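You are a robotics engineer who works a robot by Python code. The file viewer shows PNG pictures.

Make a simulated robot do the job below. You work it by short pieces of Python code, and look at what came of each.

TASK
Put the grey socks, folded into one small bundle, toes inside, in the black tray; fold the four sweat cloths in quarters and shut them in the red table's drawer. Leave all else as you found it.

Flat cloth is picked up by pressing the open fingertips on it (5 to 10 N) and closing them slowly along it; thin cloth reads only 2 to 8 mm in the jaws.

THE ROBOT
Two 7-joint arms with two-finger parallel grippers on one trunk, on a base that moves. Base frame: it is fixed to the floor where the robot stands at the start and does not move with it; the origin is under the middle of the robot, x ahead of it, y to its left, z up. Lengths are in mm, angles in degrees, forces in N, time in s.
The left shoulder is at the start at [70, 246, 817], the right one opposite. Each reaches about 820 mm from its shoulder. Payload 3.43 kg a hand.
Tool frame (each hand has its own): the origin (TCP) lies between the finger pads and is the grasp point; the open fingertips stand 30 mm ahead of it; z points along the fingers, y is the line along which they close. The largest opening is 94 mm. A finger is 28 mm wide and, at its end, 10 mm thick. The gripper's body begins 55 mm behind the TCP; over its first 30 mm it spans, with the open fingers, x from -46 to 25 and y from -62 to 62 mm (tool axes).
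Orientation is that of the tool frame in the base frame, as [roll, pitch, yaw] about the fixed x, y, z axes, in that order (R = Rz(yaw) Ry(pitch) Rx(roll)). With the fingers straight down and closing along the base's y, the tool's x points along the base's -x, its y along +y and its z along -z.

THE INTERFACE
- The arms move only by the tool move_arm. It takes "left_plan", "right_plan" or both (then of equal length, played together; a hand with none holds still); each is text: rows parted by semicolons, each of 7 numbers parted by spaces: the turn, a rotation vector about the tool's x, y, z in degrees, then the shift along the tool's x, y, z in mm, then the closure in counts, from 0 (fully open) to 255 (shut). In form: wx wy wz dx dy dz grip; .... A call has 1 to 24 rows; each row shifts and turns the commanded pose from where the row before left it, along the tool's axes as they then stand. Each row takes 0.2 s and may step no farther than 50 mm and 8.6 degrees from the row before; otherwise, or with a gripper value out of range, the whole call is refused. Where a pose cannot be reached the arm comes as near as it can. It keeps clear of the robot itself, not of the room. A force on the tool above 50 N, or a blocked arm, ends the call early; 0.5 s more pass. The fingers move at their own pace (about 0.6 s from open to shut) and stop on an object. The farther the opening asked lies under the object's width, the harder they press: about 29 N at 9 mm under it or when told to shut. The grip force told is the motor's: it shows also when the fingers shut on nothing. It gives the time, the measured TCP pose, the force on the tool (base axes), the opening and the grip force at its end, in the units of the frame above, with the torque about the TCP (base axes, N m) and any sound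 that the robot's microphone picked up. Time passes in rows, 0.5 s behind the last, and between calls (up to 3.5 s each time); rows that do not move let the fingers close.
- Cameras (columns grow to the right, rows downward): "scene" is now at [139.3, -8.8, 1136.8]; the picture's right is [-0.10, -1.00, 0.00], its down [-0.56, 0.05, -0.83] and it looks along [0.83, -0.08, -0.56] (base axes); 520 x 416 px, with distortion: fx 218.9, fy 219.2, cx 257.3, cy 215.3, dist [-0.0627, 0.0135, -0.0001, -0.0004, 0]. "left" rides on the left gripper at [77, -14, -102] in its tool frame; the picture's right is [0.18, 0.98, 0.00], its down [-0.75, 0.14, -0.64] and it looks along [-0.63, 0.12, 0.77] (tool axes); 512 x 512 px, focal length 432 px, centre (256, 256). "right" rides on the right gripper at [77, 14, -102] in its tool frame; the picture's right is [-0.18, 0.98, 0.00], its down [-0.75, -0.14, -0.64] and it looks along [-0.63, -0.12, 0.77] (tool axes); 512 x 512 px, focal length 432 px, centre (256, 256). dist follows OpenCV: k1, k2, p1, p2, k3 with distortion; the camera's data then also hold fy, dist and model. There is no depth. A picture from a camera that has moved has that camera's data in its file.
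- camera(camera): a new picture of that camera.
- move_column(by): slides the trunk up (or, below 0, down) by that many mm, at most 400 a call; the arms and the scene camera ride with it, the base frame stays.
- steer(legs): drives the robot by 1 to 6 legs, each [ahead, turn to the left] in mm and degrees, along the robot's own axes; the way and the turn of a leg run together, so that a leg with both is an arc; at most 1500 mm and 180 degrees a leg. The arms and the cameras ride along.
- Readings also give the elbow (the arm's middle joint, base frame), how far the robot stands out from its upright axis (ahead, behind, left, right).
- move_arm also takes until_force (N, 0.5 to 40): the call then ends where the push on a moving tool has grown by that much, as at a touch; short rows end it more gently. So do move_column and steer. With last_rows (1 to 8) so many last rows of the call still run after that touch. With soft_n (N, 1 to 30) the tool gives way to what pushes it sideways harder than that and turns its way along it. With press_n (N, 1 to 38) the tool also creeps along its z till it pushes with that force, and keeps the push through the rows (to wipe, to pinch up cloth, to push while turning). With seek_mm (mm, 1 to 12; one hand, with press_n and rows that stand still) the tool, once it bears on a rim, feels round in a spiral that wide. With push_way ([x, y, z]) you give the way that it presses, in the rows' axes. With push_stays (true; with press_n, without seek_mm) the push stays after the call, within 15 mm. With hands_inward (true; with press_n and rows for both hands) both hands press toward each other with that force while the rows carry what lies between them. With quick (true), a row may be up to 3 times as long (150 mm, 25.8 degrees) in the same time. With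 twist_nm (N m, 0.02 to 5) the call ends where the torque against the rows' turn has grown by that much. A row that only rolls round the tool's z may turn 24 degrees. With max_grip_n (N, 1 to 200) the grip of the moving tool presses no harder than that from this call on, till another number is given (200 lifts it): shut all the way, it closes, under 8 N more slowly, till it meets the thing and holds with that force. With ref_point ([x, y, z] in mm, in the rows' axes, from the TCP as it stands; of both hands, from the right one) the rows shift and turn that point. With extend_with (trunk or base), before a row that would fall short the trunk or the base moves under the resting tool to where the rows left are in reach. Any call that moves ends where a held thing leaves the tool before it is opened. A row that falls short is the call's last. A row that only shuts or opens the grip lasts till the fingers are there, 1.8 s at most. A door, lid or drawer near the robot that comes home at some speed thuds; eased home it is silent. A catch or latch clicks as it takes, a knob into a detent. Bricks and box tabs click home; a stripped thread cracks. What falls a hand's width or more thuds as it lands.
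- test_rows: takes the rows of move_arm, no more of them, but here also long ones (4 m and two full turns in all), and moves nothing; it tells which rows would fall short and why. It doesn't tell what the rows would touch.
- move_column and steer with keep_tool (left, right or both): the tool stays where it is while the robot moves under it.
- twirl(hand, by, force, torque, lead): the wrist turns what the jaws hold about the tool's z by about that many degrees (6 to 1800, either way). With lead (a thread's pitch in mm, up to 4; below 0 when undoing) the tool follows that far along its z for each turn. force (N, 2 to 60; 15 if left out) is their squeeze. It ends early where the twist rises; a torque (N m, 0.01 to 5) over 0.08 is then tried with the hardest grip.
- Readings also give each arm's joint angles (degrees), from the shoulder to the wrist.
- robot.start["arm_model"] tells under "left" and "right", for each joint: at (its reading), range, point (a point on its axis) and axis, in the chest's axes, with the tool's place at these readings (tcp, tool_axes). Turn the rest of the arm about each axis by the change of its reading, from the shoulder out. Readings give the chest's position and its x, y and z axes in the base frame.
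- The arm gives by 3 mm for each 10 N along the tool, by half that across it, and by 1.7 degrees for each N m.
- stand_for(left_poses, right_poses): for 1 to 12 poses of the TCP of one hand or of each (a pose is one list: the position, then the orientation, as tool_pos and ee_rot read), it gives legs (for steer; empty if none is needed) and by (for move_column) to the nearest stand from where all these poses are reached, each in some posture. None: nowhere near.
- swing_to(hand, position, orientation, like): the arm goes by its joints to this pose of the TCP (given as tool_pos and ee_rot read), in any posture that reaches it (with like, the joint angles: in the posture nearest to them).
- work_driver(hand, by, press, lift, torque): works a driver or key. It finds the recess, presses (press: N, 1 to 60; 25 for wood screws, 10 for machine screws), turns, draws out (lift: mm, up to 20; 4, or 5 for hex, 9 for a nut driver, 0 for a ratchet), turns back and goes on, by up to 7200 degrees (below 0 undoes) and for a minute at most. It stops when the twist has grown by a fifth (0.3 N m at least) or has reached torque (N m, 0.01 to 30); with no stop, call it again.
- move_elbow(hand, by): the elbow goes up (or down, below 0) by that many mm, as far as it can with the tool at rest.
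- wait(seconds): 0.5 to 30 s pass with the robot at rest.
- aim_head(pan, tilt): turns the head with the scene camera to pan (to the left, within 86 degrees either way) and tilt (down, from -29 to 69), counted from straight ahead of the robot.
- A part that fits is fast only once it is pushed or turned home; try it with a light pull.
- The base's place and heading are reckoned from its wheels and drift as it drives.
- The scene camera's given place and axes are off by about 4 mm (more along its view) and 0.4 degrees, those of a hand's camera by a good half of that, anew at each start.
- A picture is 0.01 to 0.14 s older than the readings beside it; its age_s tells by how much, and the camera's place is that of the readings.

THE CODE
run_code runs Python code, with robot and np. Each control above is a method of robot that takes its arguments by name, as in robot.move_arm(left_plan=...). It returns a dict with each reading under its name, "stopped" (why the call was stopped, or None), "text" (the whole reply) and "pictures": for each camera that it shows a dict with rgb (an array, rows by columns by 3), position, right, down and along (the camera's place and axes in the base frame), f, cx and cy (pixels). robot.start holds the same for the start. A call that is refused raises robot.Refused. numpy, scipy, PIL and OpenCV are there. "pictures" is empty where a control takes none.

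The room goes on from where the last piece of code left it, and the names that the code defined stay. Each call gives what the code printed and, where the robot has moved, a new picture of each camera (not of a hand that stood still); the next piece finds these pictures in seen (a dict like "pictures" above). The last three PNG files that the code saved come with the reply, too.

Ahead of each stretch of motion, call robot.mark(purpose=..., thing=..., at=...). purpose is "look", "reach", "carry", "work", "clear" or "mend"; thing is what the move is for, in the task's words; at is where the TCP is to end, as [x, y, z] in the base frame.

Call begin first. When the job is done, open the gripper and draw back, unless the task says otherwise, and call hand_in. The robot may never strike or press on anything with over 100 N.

Request:
begin()

```text
The code runs in /workdir/runs/start0.
t: 0.0
left_tool_pos: [537.8, 274.7, 935.8]
left_ee_rot: [-180.0, 0.0, 180.0]
left_wrist_force: [0.0, 0.0, 0.0]
left_torque: [0.0, 0.0, 0.0]
left_grip_width: 94.0
left_grip_force: 0.0
left_joint angles: [151.4, 24.3, 34.0, 64.0, 8.5, -124.6, 60.0]
left_elbow: [221.0, 350.0, 1043.0]
right_tool_pos: [346.8, -88.8, 846.2]
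right_ee_rot: [-180.0, 0.2, -179.8]
right_wrist_force: [0.0, 0.0, 0.0]
right_torque: [0.0, 0.0, 0.0]
right_grip_width: 94.0
right_grip_force: 0.0
right_joint angles: [152.3, 35.0, 65.6, 115.3, -6.9, -104.2, 99.6]
right_elbow: [198.0, -390.0, 1035.0]
trunk travel left (down, up): [-397.0, 443.0]
robot x, y, heading: [-1.1, 0.0, 0.1]
stands out: [600.0, 270.0, 420.0, 460.0]
chest position: [0.1, -0.0, 817.3]
chest axes: [[1.0, 0.0, -0.0001], [0.0, 1.0, 0.0], [0.0001, 0.0, 1.0]]
head pan, tilt: [-5.7, 33.9]
at 0 s; pictures: scene, right, left
```

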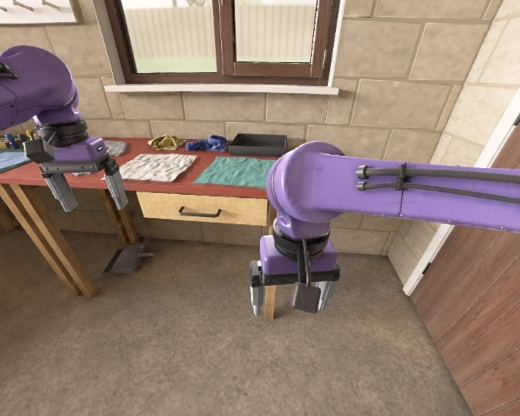

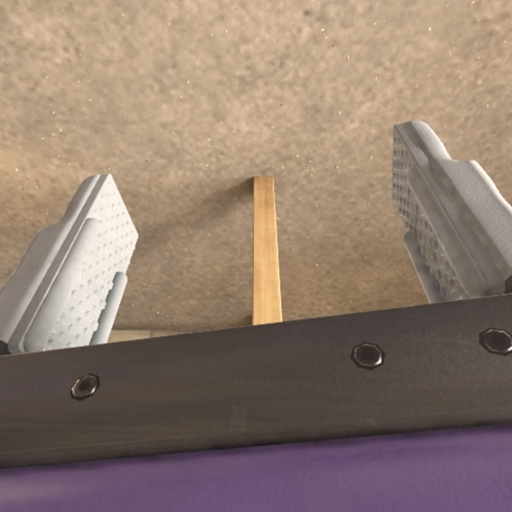

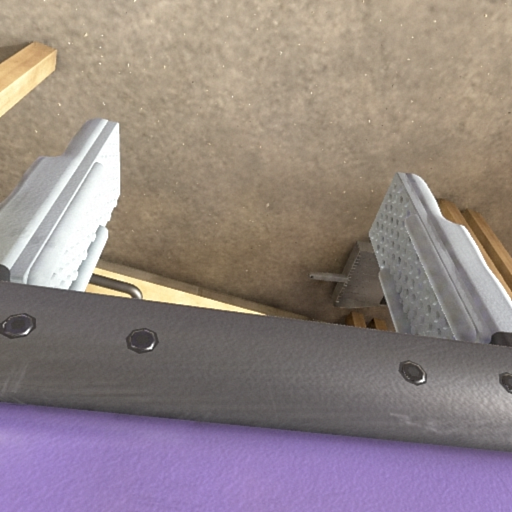

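```python
from PIL import Image
import json
print(robot.start.keys())
print(robot.start['arm_model'])
p=robot.start['pictures']['scene']
print({k:v for k,v in p.items() if k!='rgb'})
im=Image.fromarray(p['rgb'])
im.crop((0,100,320,260)).resize((1600,800),Image.BICUBIC).save('a.png')
print([m for m in dir(robot) if not m.startswith('_')])
```

```text
dict_keys(['stopped', 'text', 't', 'left_tool_pos', 'left_ee_rot', 'left_wrist_force', 'left_torque', 'left_grip_width', 'left_grip_force', 'left_joint angles', 'left_elbow', 'right_tool_pos', 'right_ee_rot', 'right_wrist_force', 'right_torque', 'right_grip_width', 'right_grip_force', 'right_joint angles', 'right_elbow', 'trunk travel left (down, up)', 'robot x, y, heading', 'stands out', 'chest position', 'chest axes', 'head pan, tilt', 'pictures', 'arm_model'])
{'left': {'at': [151.43, 24.26, 33.99, 64.04, 8.47, -124.6, 60.01], 'range': [[-66.0, 170.0], [-23.0, 147.0], [-147.0, 147.0], [2.0, 144.0], [-164.0, 164.0], [-164.0, 164.0], [-172.0, 172.0]], 'point': [[69.9, 177.0, 0.1], [69.9, 246.2, 0.1], [107.8, 281.9, 69.6], [221.0, 350.1, 226.2], [322.8, 337.8, 268.8], [537.6, 274.5, 308.7], [537.6, 274.5, 253.7]], 'axis': [[0.0, -1.0, 0.0], [-0.8783, 0.0, 0.4781], [-0.4359, -0.4108, -0.8008], [0.3281, 0.756, -0.5664], [-0.9443, 0.2784, -0.1755], [-0.7501, -0.4327, 0.5001], [0.0, -0.0003, 1.0]], 'slides': [False, False, False, False, False, False, False], 'tcp': [537.6, 274.6, 118.7], 'tool_axes': [[-1.0, 0.0004, 0.0], [0.0004, 1.0, 0.0003], [0.0, 0.0003, -1.0]]}, 'right': {'at': [152.26, 35.02, 65.59, 115.27, -6.86, -104.22, 99.64], 'range': [[-66.0, 170.0], [-23.0, 147.0], [-147.0, 147.0], [2.0, 144.0], [-164.0, 164.0], [-164.0, 164.0], [-172.0, 172.0]], 'point': [[69.9, -177.1, 0.1], [69.9, -246.3, 0.1], [103.0, -296.2, 63.0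], [198.3, -390.4, 218.0], [257.8, -297.9, 233.9], [346.0, -88.8, 219.1], [346.2, -88.8, 164.1]], 'axis': [[0.0, -1.0, 0.0], [0.8851, 0.0, -0.4653], [0.3811, -0.5739, 0.7249], [-0.6957, 0.3384, 0.6337], [0.3879, 0.9194, -0.065], [0.8547, 0.1482, -0.4975], [0.0031, -0.0002, -1.0]], 'slides': [False, False, False, False, False, False, False], 'tcp': [346.6, -88.8, 29.1], 'tool_axes': [[-1.0, -0.0039, -0.0031], [-0.0039, 1.0, -0.0003], [0.0031, -0.0002, -1.0]]}}
{'position': array([ 139.3,   -8.8, 1136.8]), 'right': array([-9.850e-02, -9.951e-01,  1.000e-04]), 'down': array([-0.5553,  0.0549, -0.8299]), 'along': array([ 0.8258, -0.0818, -0.558 ]), 'f': 218.9, 'cx': 257.3, 'cy': 215.3, 'fy': 219.2, 'dist': array([-0.0627,  0.0135, -0.0001, -0.0004,  0.    ]), 'model': 'radial', 'age_s': 0.031}
['Refused', 'start']
at 0 s; pictures: a.png
```

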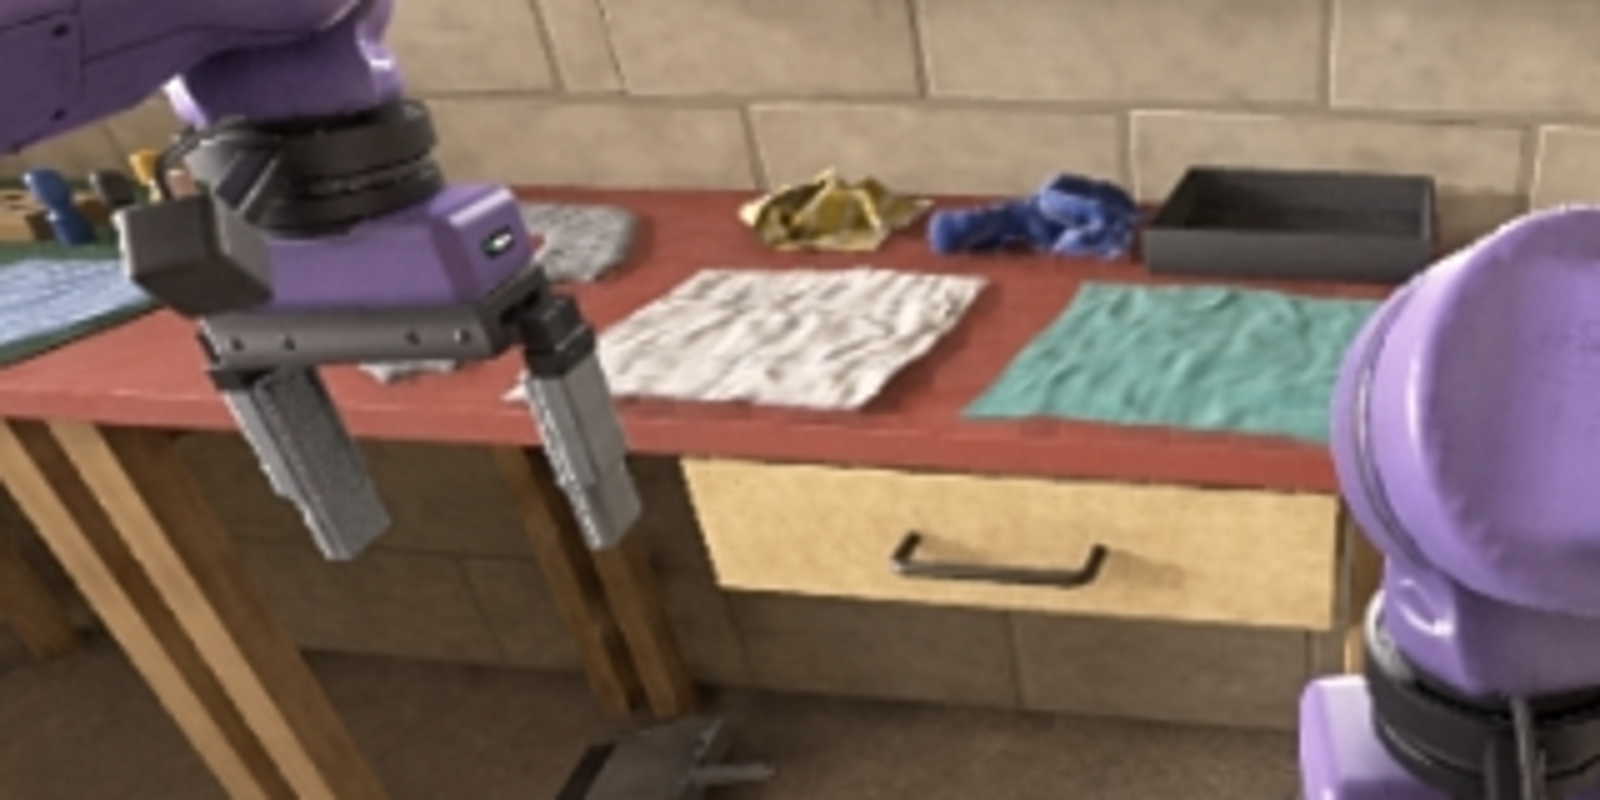

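```python
import cv2
from scipy.spatial.transform import Rotation as Rot
def ray(p,u,v):
    if 'dist' in p and p.get('dist') is not None:
        K=np.array([[p['f'],0,p['cx']],[0,p.get('fy',p['f']),p['cy']],[0,0,1.]])
        x,y=cv2.undistortPointsIter(np.array([[[u,v]]],float),K,np.array(p['dist'],float),None,None,(3,100,1e-9))[0,0]
    else:
        x=(u-p['cx'])/p['f'];y=(v-p['cy'])/p['f']
    d=x*np.array(p['right'])+y*np.array(p['down'])+np.array(p['along'])
    return np.array(p['position'],float),d/np.linalg.norm(d)
def onz(p,u,v,z):
    o,d=ray(p,u,v); return o+d*(z-o[2])/d[2]
def proj(p,P):
    P=np.atleast_2d(np.array(P,float))-np.array(p['position'])
    z=P@np.array(p['along']);x=P@np.array(p['right'])/z;y=P@np.array(p['down'])/z
    if 'dist' in p and p.get('dist') is not None:
        k1,k2,p1,p2,k3=p['dist'];r2=x*x+y*y;s=1+k1*r2+k2*r2*r2+k3*r2**3
        x,y=x*s+2*p1*x*y+p2*(r2+2*x*x),y*s+p1*(r2+2*y*y)+2*p2*x*y
    return np.stack([p['f']*x+p['cx'],p.get('fy',p['f'])*y+p['cy']],-1)
def tri(*obs):
    A=np.zeros((3,3));b=np.zeros(3);rs=[]
    for p,u,v in obs:
        o,d=ray(p,u,v);M=np.eye(3)-np.outer(d,d);A+=M;b+=M@o;rs.append((o,M))
    X=np.linalg.solve(A,b)
    return X,[round(float(np.linalg.norm(M@(X-o))),1) for o,M in rs]
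np.set_printoptions(precision=1,suppress=True)
S0=robot.start['pictures']
s=S0['scene']
print('leg foot',onz(s,269,319,0), onz(S0['right'],263,178,0), onz(S0['left'],45,43,0))
print('left leg', onz(s,88,297,0))
print('wall base',onz(s,200,241,0),onz(s,386,256,0), onz(s,405,295,0))
for z in (700,750,800,850,900):
    print(z,onz(s,1,178,z),onz(s,140,184,z),onz(s,265,191,z),onz(s,120,138,z),onz(s,225,140,z))
def zoom(p,box,k,name,grid=None):
    im=Image.fromarray(p['rgb']).crop(box)
    im=im.resize((int(im.width*k),int(im.height*k)),Image.BICUBIC)
    im.save(name)
zoom(s,(200,130,400,330),5,'a.png')
```

```text
leg foot [ 797.9 -139.     0. ] [ 808.4 -156.2    0. ] [ 793.  -151.8    0. ]
left leg [1029.1  948.6    0. ]
wall base [1502.2  314.3    0. ] [ 1189.  -1073.9     0. ] [ 854.4 -997.3    0. ]
700 [1265.4 1228.   700. ] [1098.3  443.8  700. ] [ 968. -124.  700.] [1997.9  913.2  700. ] [1807.    67.4  700. ]
750 [1136.5 1086.5  750. ] [988.5 392.  750. ] [ 873.1 -110.9  750. ] [1785.2  807.7  750. ] [1616.1   58.7  750. ]
800 [1007.6  944.9  800. ] [878.7 340.2 800. ] [778.3 -97.7 800. ] [1572.4  702.1  800. ] [1425.2   50.   800. ]
850 [878.7 803.3 850. ] [769.  288.4 850. ] [683.4 -84.5 850. ] [1359.7  596.6  850. ] [1234.3   41.3  850. ]
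900 [749.8 661.7 900. ] [659.2 236.6 900. ] [588.6 -71.3 900. ] [1146.9  491.   900. ] [1043.4   32.5  900. ]
at 0 s; pictures: a.png
```

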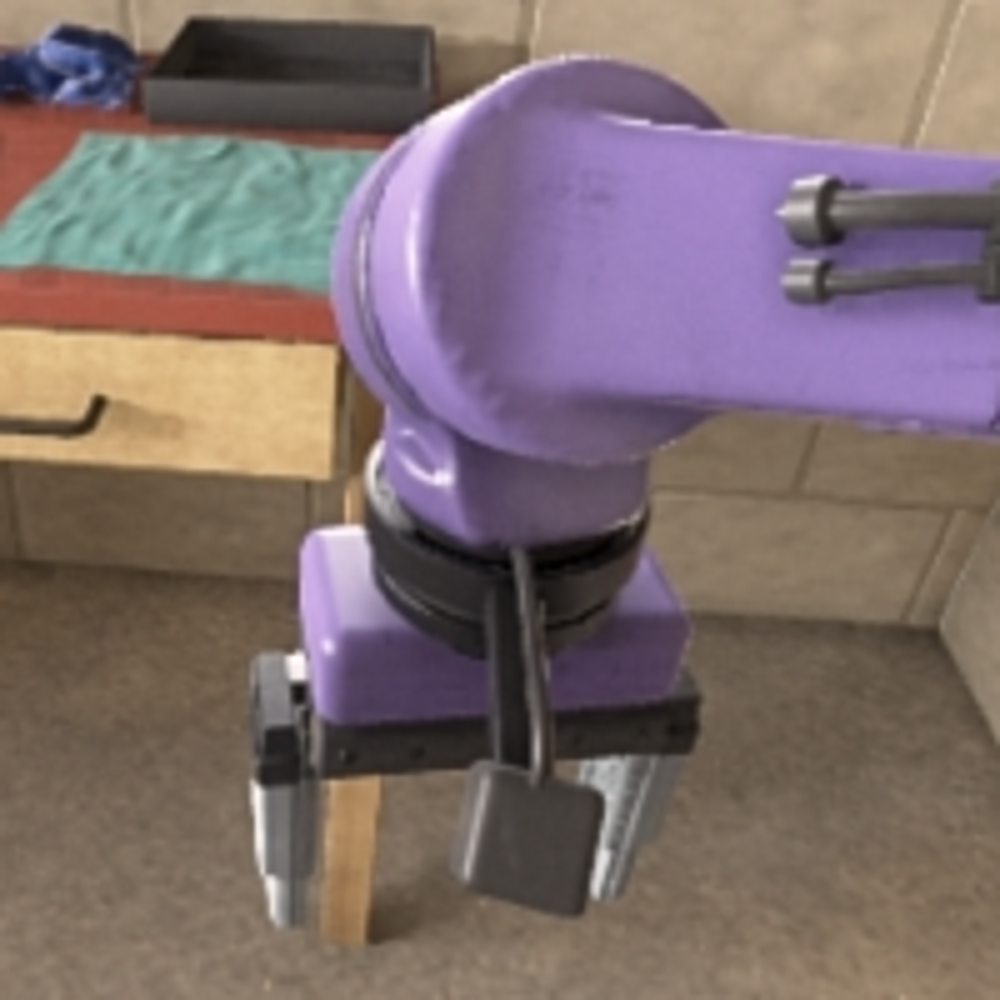

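```python
robot.mark(purpose="look",thing="the tables with socks and sweat cloths",at=[538,275,1186])
r=robot.move_column(by=250)
r=robot.aim_head(pan=22,tilt=33)
print(r['text'])
S1=robot.camera(camera='scene')['pictures']['scene']
zoom(S1,(0,0,520,416),3,'a.png')
```

```text
t: 5.0
left_tool_pos: [538.0, 274.6, 1185.4]
left_ee_rot: [-180.0, 0.0, 180.0]
left_wrist_force: [0.4, 0.1, -0.7]
left_torque: [-0.02, 0.06, -0.02]
left_grip_width: 94.0
left_grip_force: 0.1
left_joint angles: [151.4, 24.3, 34.1, 64.0, 8.4, -124.6, 60.1]
left_elbow: [221.0, 350.0, 1293.0]
right_tool_pos: [346.9, -88.5, 1095.8]
right_ee_rot: [-180.0, 0.2, -179.8]
right_wrist_force: [0.3, 0.6, -0.3]
right_torque: [-0.08, 0.04, 0.0]
right_grip_width: 94.0
right_grip_force: 0.2
right_joint angles: [152.3, 34.9, 65.5, 115.2, -6.9, -104.1, 99.6]
right_elbow: [198.0, -390.0, 1285.0]
trunk travel left (down, up): [-647.0, 193.0]
robot x, y, heading: [-1.1, 0.0, 0.1]
stands out: [600.0, 270.0, 420.0, 460.0]
chest position: [0.1, -0.0, 1067.1]
chest axes: [[1.0, 0.0, -0.0001], [0.0, 1.0, 0.0], [0.0001, 0.0, 1.0]]
head pan, tilt: [21.9, 32.9]
at 5 s; pictures: scene, right, left, a.png
```

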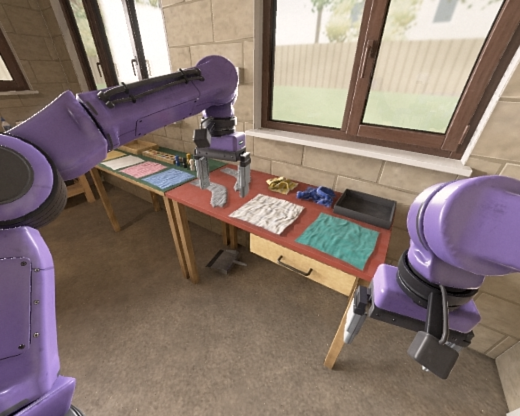

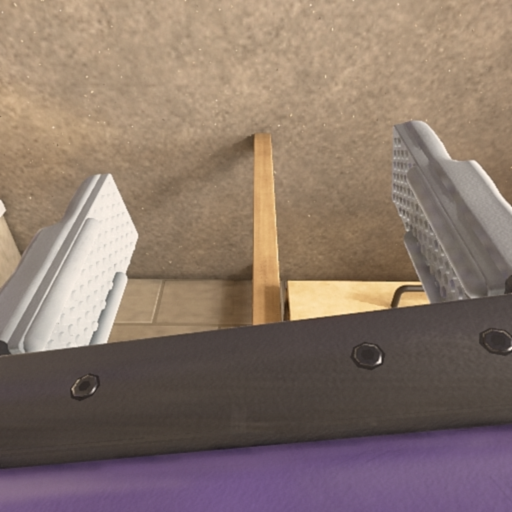

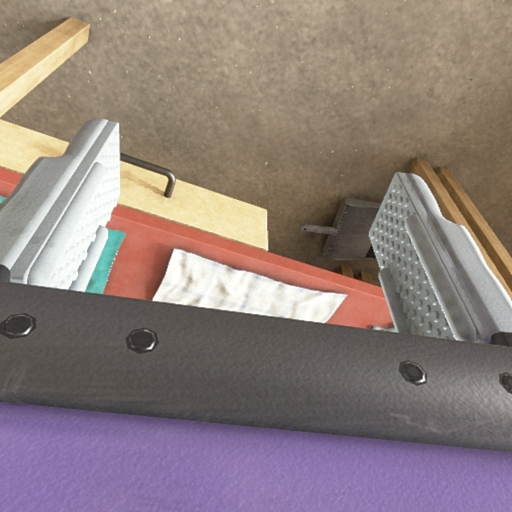

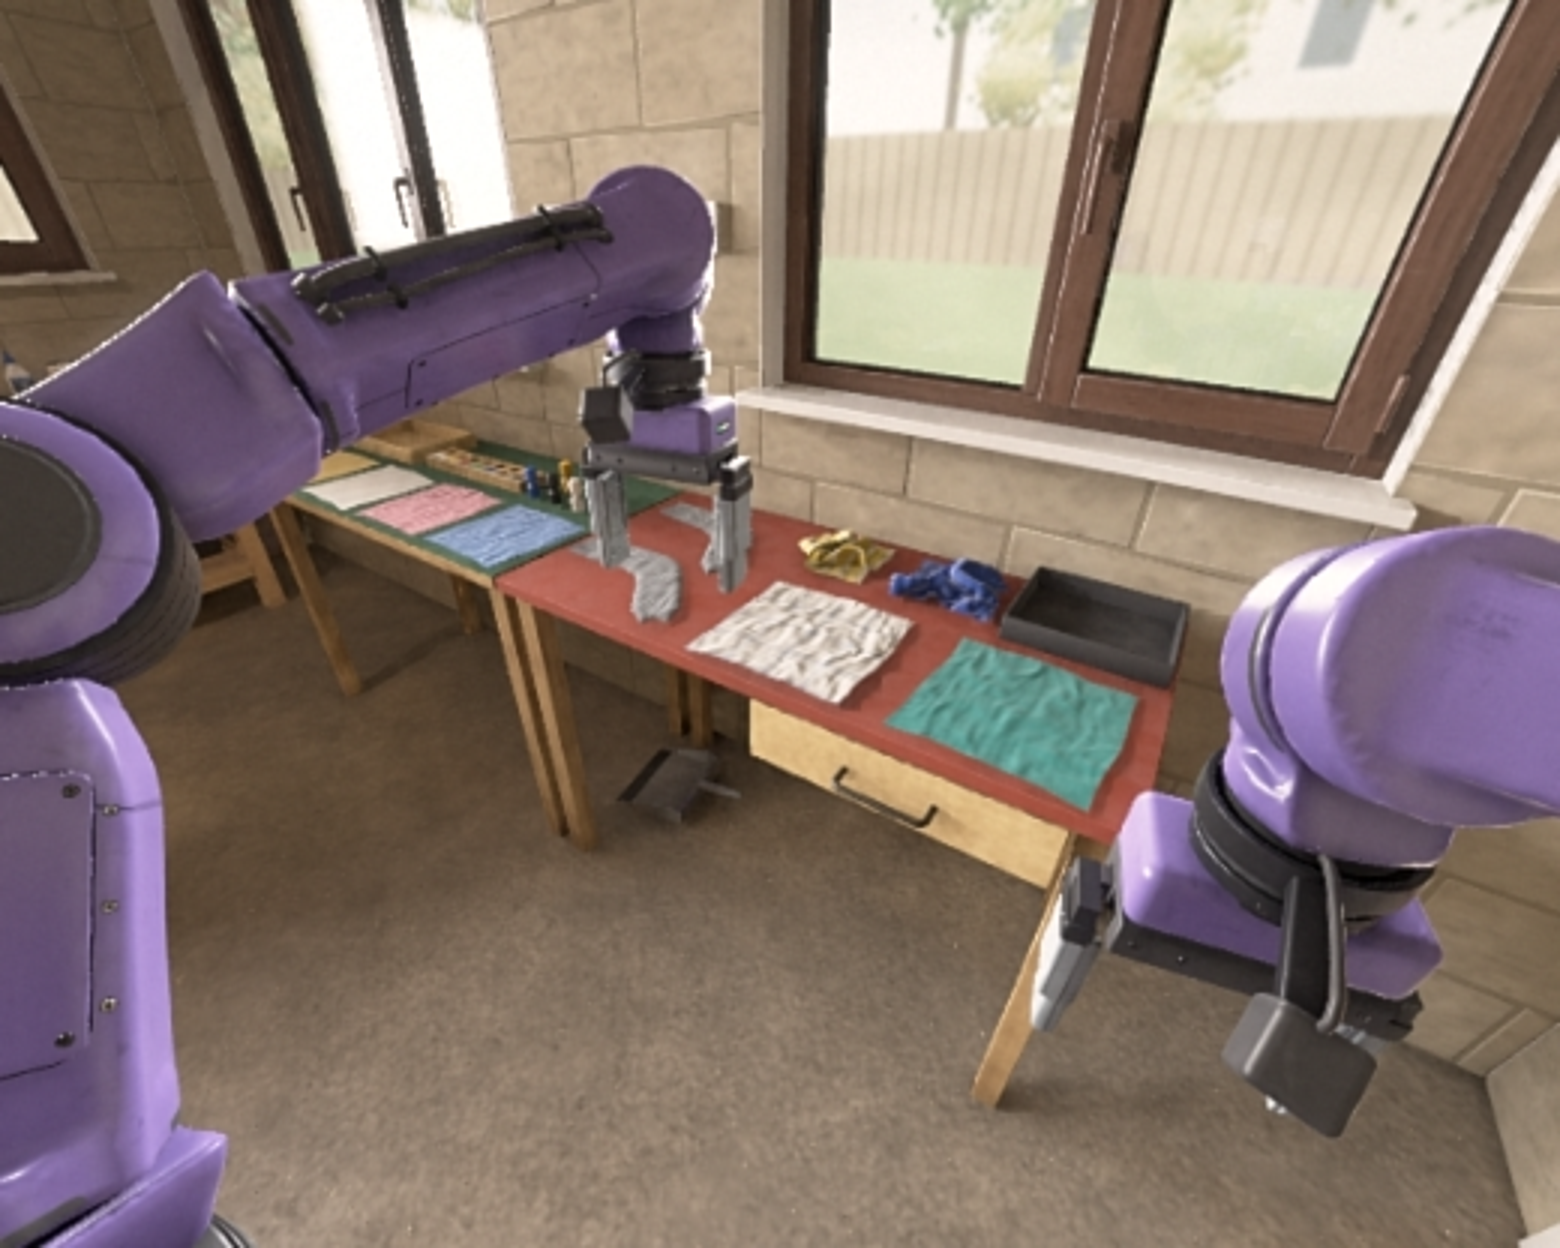

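```python
L1=seen['left'];R1=seen['right']
# white cloth front right corner, teal front-left corner, drawer corners
print(tri((s,172,181.7),(S1,837/3,702/3),(L1,175,249)))
print(tri((s,192.5,182.8),(S1,886/3,724/3),(L1,126,232)))
print(tri((s,100.5,179.5),(S1,686/3,648/3),(L1,347,294)))
print('drawer lower left',tri((s,144,217),(S1,750/3,754/3),(L1,267,209)))
print('drawer lower right',tri((s,266.5,226),(S1,1047/3,888/3),(R1,287,281)))
print('handle L',tri((s,179,213),(S1,837/3,785/3),(L1,173,176)))
def ortho(p,z,x0,x1,y0,y1,k=1.0,name=None,step=100,th=0,org=(0,0),draw=True):
    # up = +x, left=+y (in a frame rotated by th about org)
    H=int((x1-x0)*k);W=int((y1-y0)*k)
    xs=x1-(np.arange(H)+.5)/k;ys=y1-(np.arange(W)+.5)/k
    X,Y=np.meshgrid(xs,ys,indexing='ij')
    c,sn=np.cos(np.radians(th)),np.sin(np.radians(th))
    P=np.stack([org[0]+c*X-sn*Y,org[1]+sn*X+c*Y,np.full_like(X,z)],-1).reshape(-1,3)
    uv=proj(p,P).reshape(H,W,2).astype(np.float32)
    dep=((P-np.array(p['position']))@np.array(p['along'])).reshape(H,W)
    uv[dep<10]=-100
    im=cv2.remap(np.ascontiguousarray(p['rgb']),uv[...,0],uv[...,1],cv2.INTER_CUBIC)
    if draw:
        ov=im.copy()
        for x in range(int(np.ceil(x0/step))*step,int(x1)+1,step):
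            r_=int((x1-x)*k);cv2.line(ov,(0,r_),(W,r_),(255,255,0),1)
        for y in range(int(np.ceil(y0/step))*step,int(y1)+1,step):
            c_=int((y1-y)*k);cv2.line(ov,(c_,0),(c_,H),(255,255,0),1)
        im=cv2.addWeighted(ov,.35,im,.65,0)
        for x in range(int(np.ceil(x0/step))*step,int(x1)+1,step):
            cv2.putText(im,str(x),(2,int((x1-x)*k)-2),0,.45,(0,255,255),1)
        for y in range(int(np.ceil(y0/step))*step,int(y1)+1,step):
            cv2.putText(im,str(y),(int((y1-y)*k)+2,H-4),0,.45,(0,255,255),1)
    if name: Image.fromarray(im).save(name)
    return im
ortho(S1,800,500,1600,-200,2800,0.6,'a.png',th=-12.5);
zoom(S1,(80,130,260,230),8,'b.png')
```

```text
(array([856.4, 220.6, 813.3]), [2.0, 3.7, 2.0])
(array([843.9, 148.5, 808. ]), [3.1, 2.6, 1.5])
(array([894.9, 484.1, 817.9]), [1.9, 2.9, 1.0])
drawer lower left (array([857.4, 357. , 671.1]), [2.2, 6.0, 3.8])
drawer lower right (array([ 787.2, -109.2,  646.7]), [2.3, 7.1, 7.3])
handle L (array([794.3, 199.3, 720.1]), [1.7, 3.5, 2.2])
at 5 s; pictures: a.png, b.png
```

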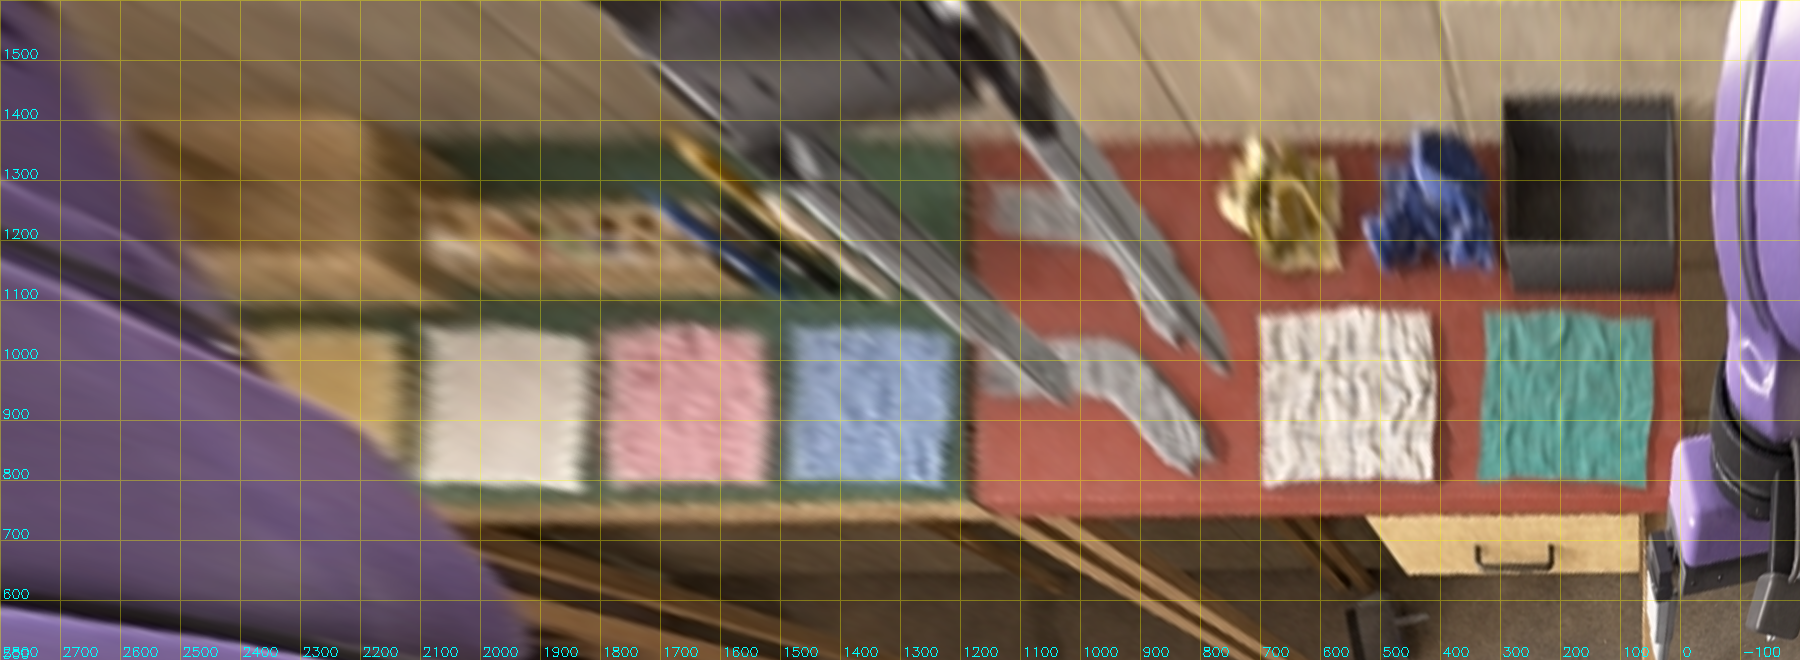

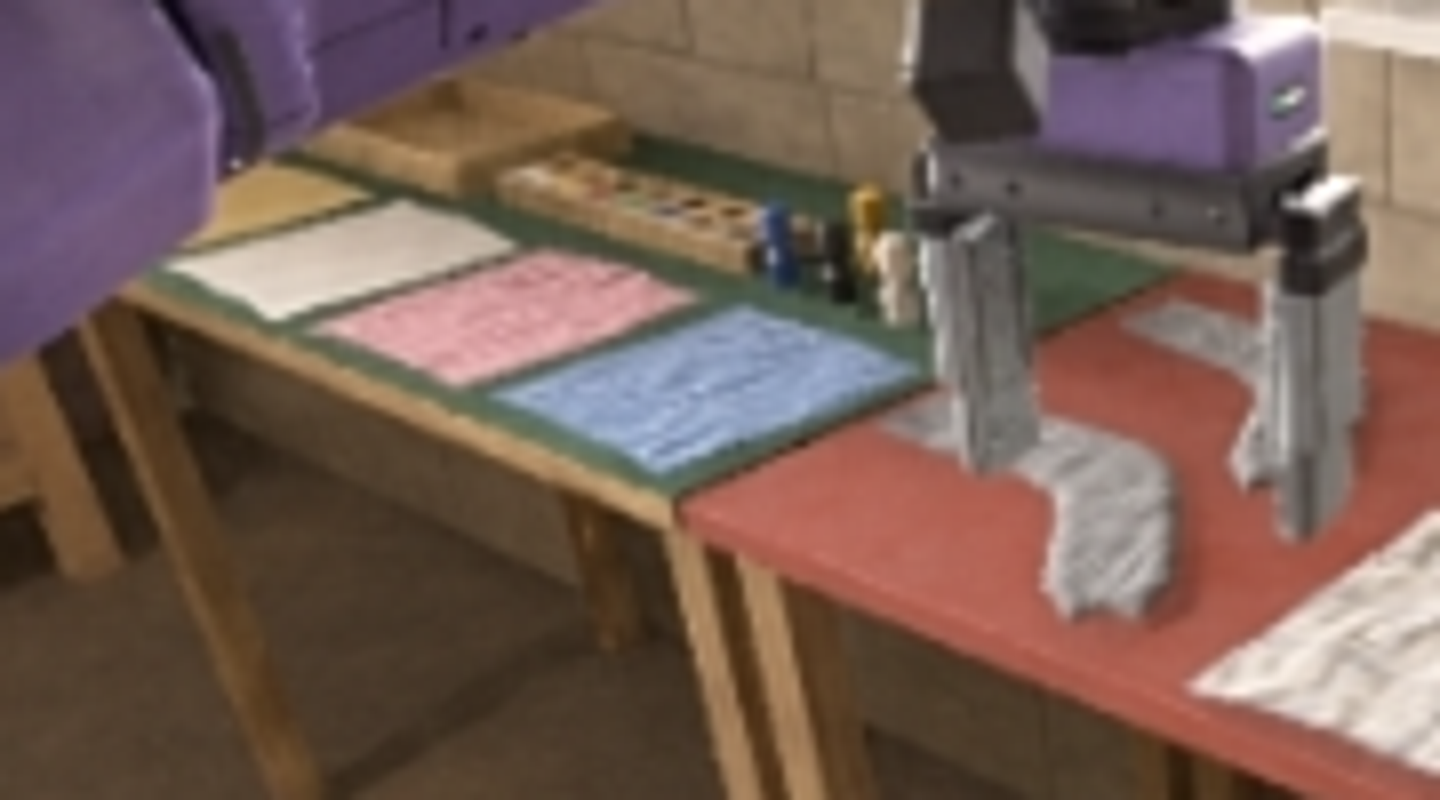

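```python
robot.mark(purpose="look",thing="the way to the grey socks",at=[538,275,1186])
r=robot.aim_head(pan=0,tilt=52)
S2=robot.camera(camera='scene')['pictures']['scene']
print({k:v for k,v in S2.items() if k!='rgb'})
zoom(S2,(0,0,520,416),2,'a.png')
```

```text
{'position': array([ 126. ,   -0. , 1360.1]), 'right': array([-0., -1.,  0.]), 'down': array([-0.8,  0. , -0.6]), 'along': array([ 0.6, -0. , -0.8]), 'f': 218.9, 'cx': 257.3, 'cy': 215.3, 'fy': 219.2, 'dist': array([-0.1,  0. , -0. , -0. ,  0. ]), 'model': 'radial', 'age_s': 0.023}
at 6 s; pictures: scene, a.png
```

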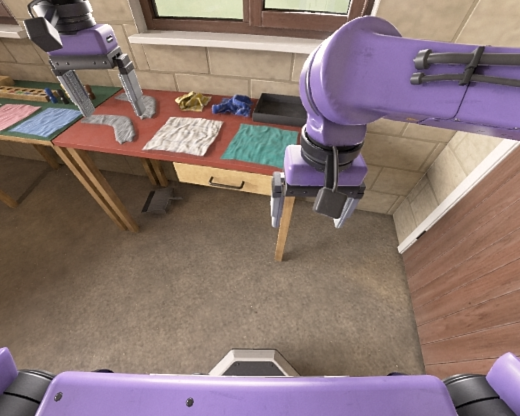

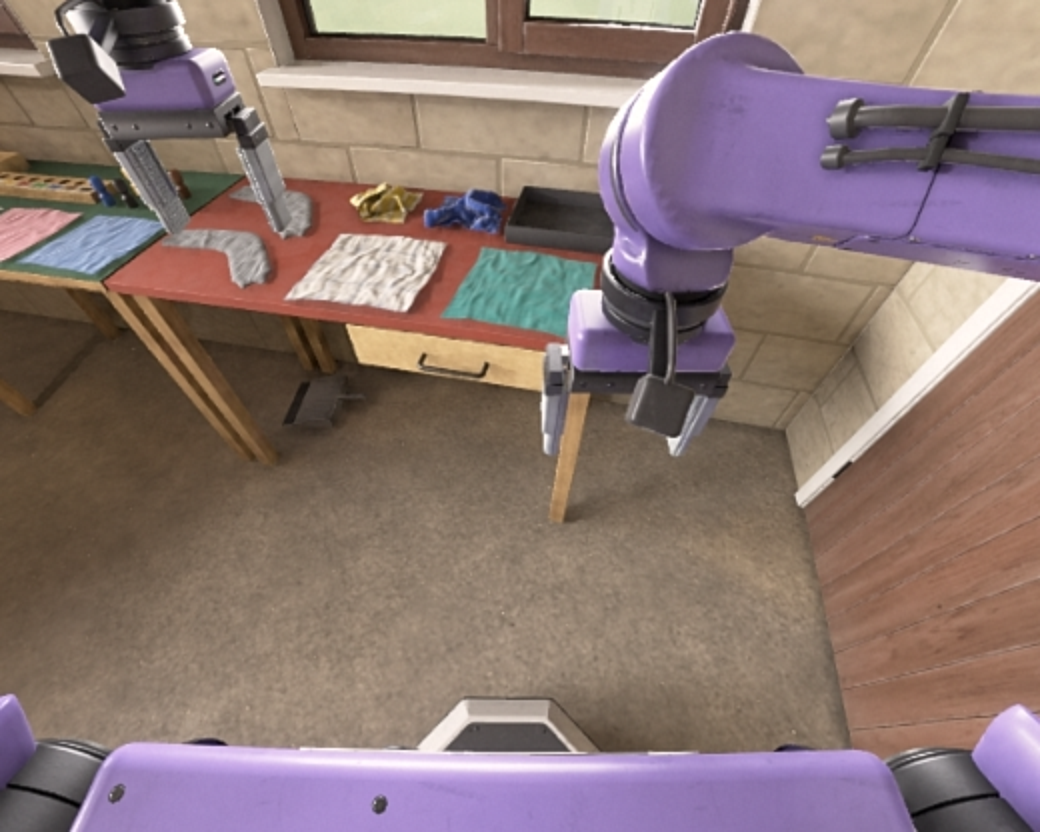

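```python
TH=-12.5
def toT(P,th=None):
    th=TH if th is None else th
    c,sn=np.cos(np.radians(th)),np.sin(np.radians(th));P=np.array(P,float)
    return np.array([c*P[0]+sn*P[1],-sn*P[0]+c*P[1],*P[2:]])
def fromT(P,th=None):
    th=TH if th is None else th
    return toT(P,-th)
for n,(u,v) in dict(legL=(137,232),legG=(126,230),legR=(278,262),legG2=(14,207),dust=(143,212)).items(): print(n,toT(onz(S2,u,v,0)))
for z in (150,250,350): print(onz(S2,232,349,z),onz(S2,208,375,z),onz(S2,150,374,z))
print(toT(onz(S2,52.5,141,808)),toT(onz(S2,265,168,808)),toT(onz(S2,122,89,808)))
ortho(S2,808,700,1450,-50,1550,1.0,'a.png',th=-12.5);
```

```text
legL [ 806.1 1110.4    0. ]
legG [ 803.3 1205.2    0. ]
legR [797.7  32.7   0. ]
legG2 [ 793.2 2331.4    0. ]
dust [ 992. 1168.    0.]
[252.6 121.8 150. ] [145.9 225.  150. ] [144.3 493.9 150. ]
[242.2 111.8 250. ] [144.2 206.4 250. ] [142.8 453.1 250. ]
[231.7 101.7 350. ] [142.6 187.8 350. ] [141.3 412.2 350. ]
[ 766.5 1150.   808. ] [775.7 141.1 808. ] [1338.6 1163.1  808. ]
at 6 s; pictures: a.png
```

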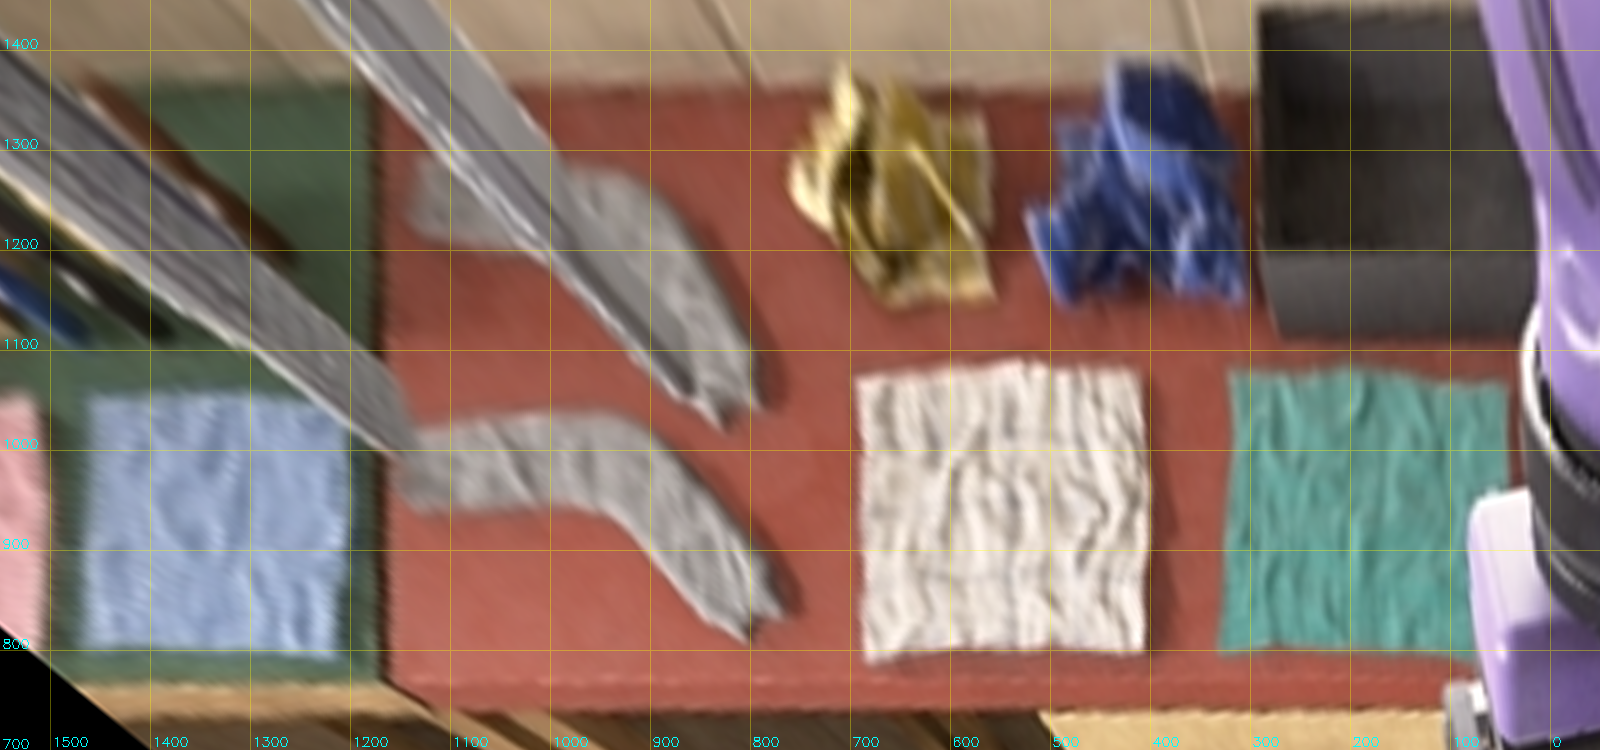

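```python
from scipy.optimize import least_squares
def simlegs(st,legs):
    x,y,h=st
    for a,t in legs:
        n=50
        for i in range(n):
            h+=t/n/2;x+=a/n*np.cos(np.radians(h));y+=a/n*np.sin(np.radians(h));h+=t/n/2
    return np.array([x,y,h])
goal=np.array([*fromT([520,930]),TH])
st=np.array([-1.1,0,0.1])
def f(q): return (simlegs(st,[[150,q[0]],[q[1],0],[200,goal[2]-st[2]-q[0]]])-goal)[:2]
q=least_squares(f,[55,700]).x
legs=[[150,q[0]],[q[1],0],[200,goal[2]-st[2]-q[0]]]
legs=[[round(float(a),1),round(float(b),1)] for a,b in legs]
print(goal,legs,simlegs(st,legs))
robot.mark(purpose="reach",thing="grey socks",at=[float(v) for v in fromT([1058,1205,1186])])
r=robot.steer(legs=legs)
print(r['text'])
```

```text
[709.  795.4 -12.5] [[150.0, 57.7], [772.0, 0.0], [200.0, -70.3]] [709.3 795.1 -12.5]
t: 16.4
left_tool_pos: [1299.0, 915.0, 1185.3]
left_ee_rot: [-180.0, 0.0, 166.3]
left_wrist_force: [0.3, -0.7, -0.8]
left_torque: [0.1, 0.04, -0.01]
left_grip_width: 94.0
left_grip_force: 0.0
left_joint angles: [151.5, 24.3, 33.9, 64.2, 8.5, -124.5, 59.9]
left_elbow: [1009.0, 1064.0, 1293.0]
right_tool_pos: [1027.6, 606.7, 1095.9]
right_ee_rot: [180.0, 0.1, 166.5]
right_wrist_force: [0.3, 0.0, -0.2]
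right_torque: [-0.01, 0.03, 0.01]
right_grip_width: 94.0
right_grip_force: 0.0
right_joint angles: [152.4, 35.0, 65.4, 115.3, -6.8, -104.2, 99.5]
right_elbow: [811.0, 350.0, 1285.0]
trunk travel left (down, up): [-647.0, 193.0]
robot x, y, heading: [710.3, 772.2, -13.9]
stands out: [600.0, 270.0, 420.0, 460.0]
chest position: [711.9, 775.5, 1067.1]
chest axes: [[0.9716, -0.2367, -0.0004], [0.2367, 0.9716, 0.0003], [0.0004, -0.0004, 1.0]]
head pan, tilt: [0.0, 52.0]
at 16 s; pictures: scene, right, left
```

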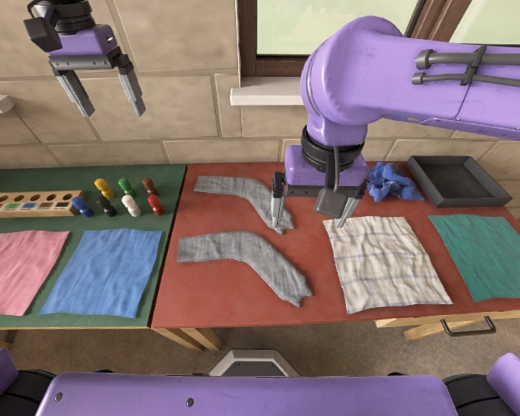

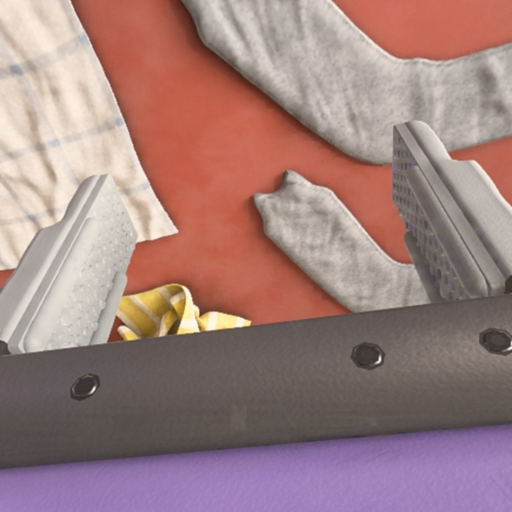

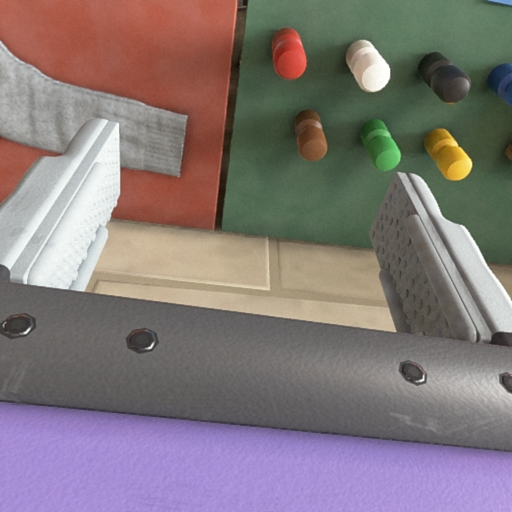

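```python
ST=dict(r)
def setframe(r):
    global ORG,HD
    cp=np.array(r['chest position']);ax=np.array(r['chest axes'])
    HD=np.degrees(np.arctan2(ax[1][0],ax[0][0])) if False else None
    return cp,ax
print(r['chest axes'], r['left_ee_rot'])
ORG=np.array(r['chest position'][:2]);HD=-13.7
def toL(P):
    P=np.array(P,float).copy();P[:2]-=ORG;return toT(P,HD)
def fromL(P):
    P=fromT(P,HD);P[:2]+=ORG;return P
S3=seen['scene'];L3=seen['left'];R3=seen['right']
def top(p,x0,x1,y0,y1,k=2,name='a.png',z=None,step=50,draw=True):
    return ortho(p,ZT if z is None else z,x0,x1,y0,y1,k,name,step,th=HD,org=ORG,draw=draw)
# height
for o in [((S3,198,176),(L3,180,177)),((S3,193.5,191),(L3,187,116)),((S3,323,217),(R3,178,233)),((S3,281,234.5),(R3,289,170)),((S3,187.5,164),(L3,217,229))]:
    X,e=tri(*o);print(toL(X),e)
ZT=808
top(S3,200,850,-400,400,2,'a.png');
zoom(S3,(300,140,520,330),6,'b.png')
zoom(S3,(0,150,220,340),6,'c.png')
```

```text
[[0.9716, -0.2367, -0.0004], [0.2367, 0.9716, 0.0003], [0.0004, -0.0004, 1.0]] [-180.0, 0.0, 166.3]
[738.9 218.8 812.9] [1.6, 1.6]
[659.5 220.9 814.5] [1.2, 1.2]
[ 488.6 -183.8  886. ] [3.1, 3.1]
[527.4 -81.3 737.2] [1.7, 1.7]
[811.7 273.6 810.6] [1.5, 1.5]
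at 16 s; pictures: a.png, b.png, c.png
```

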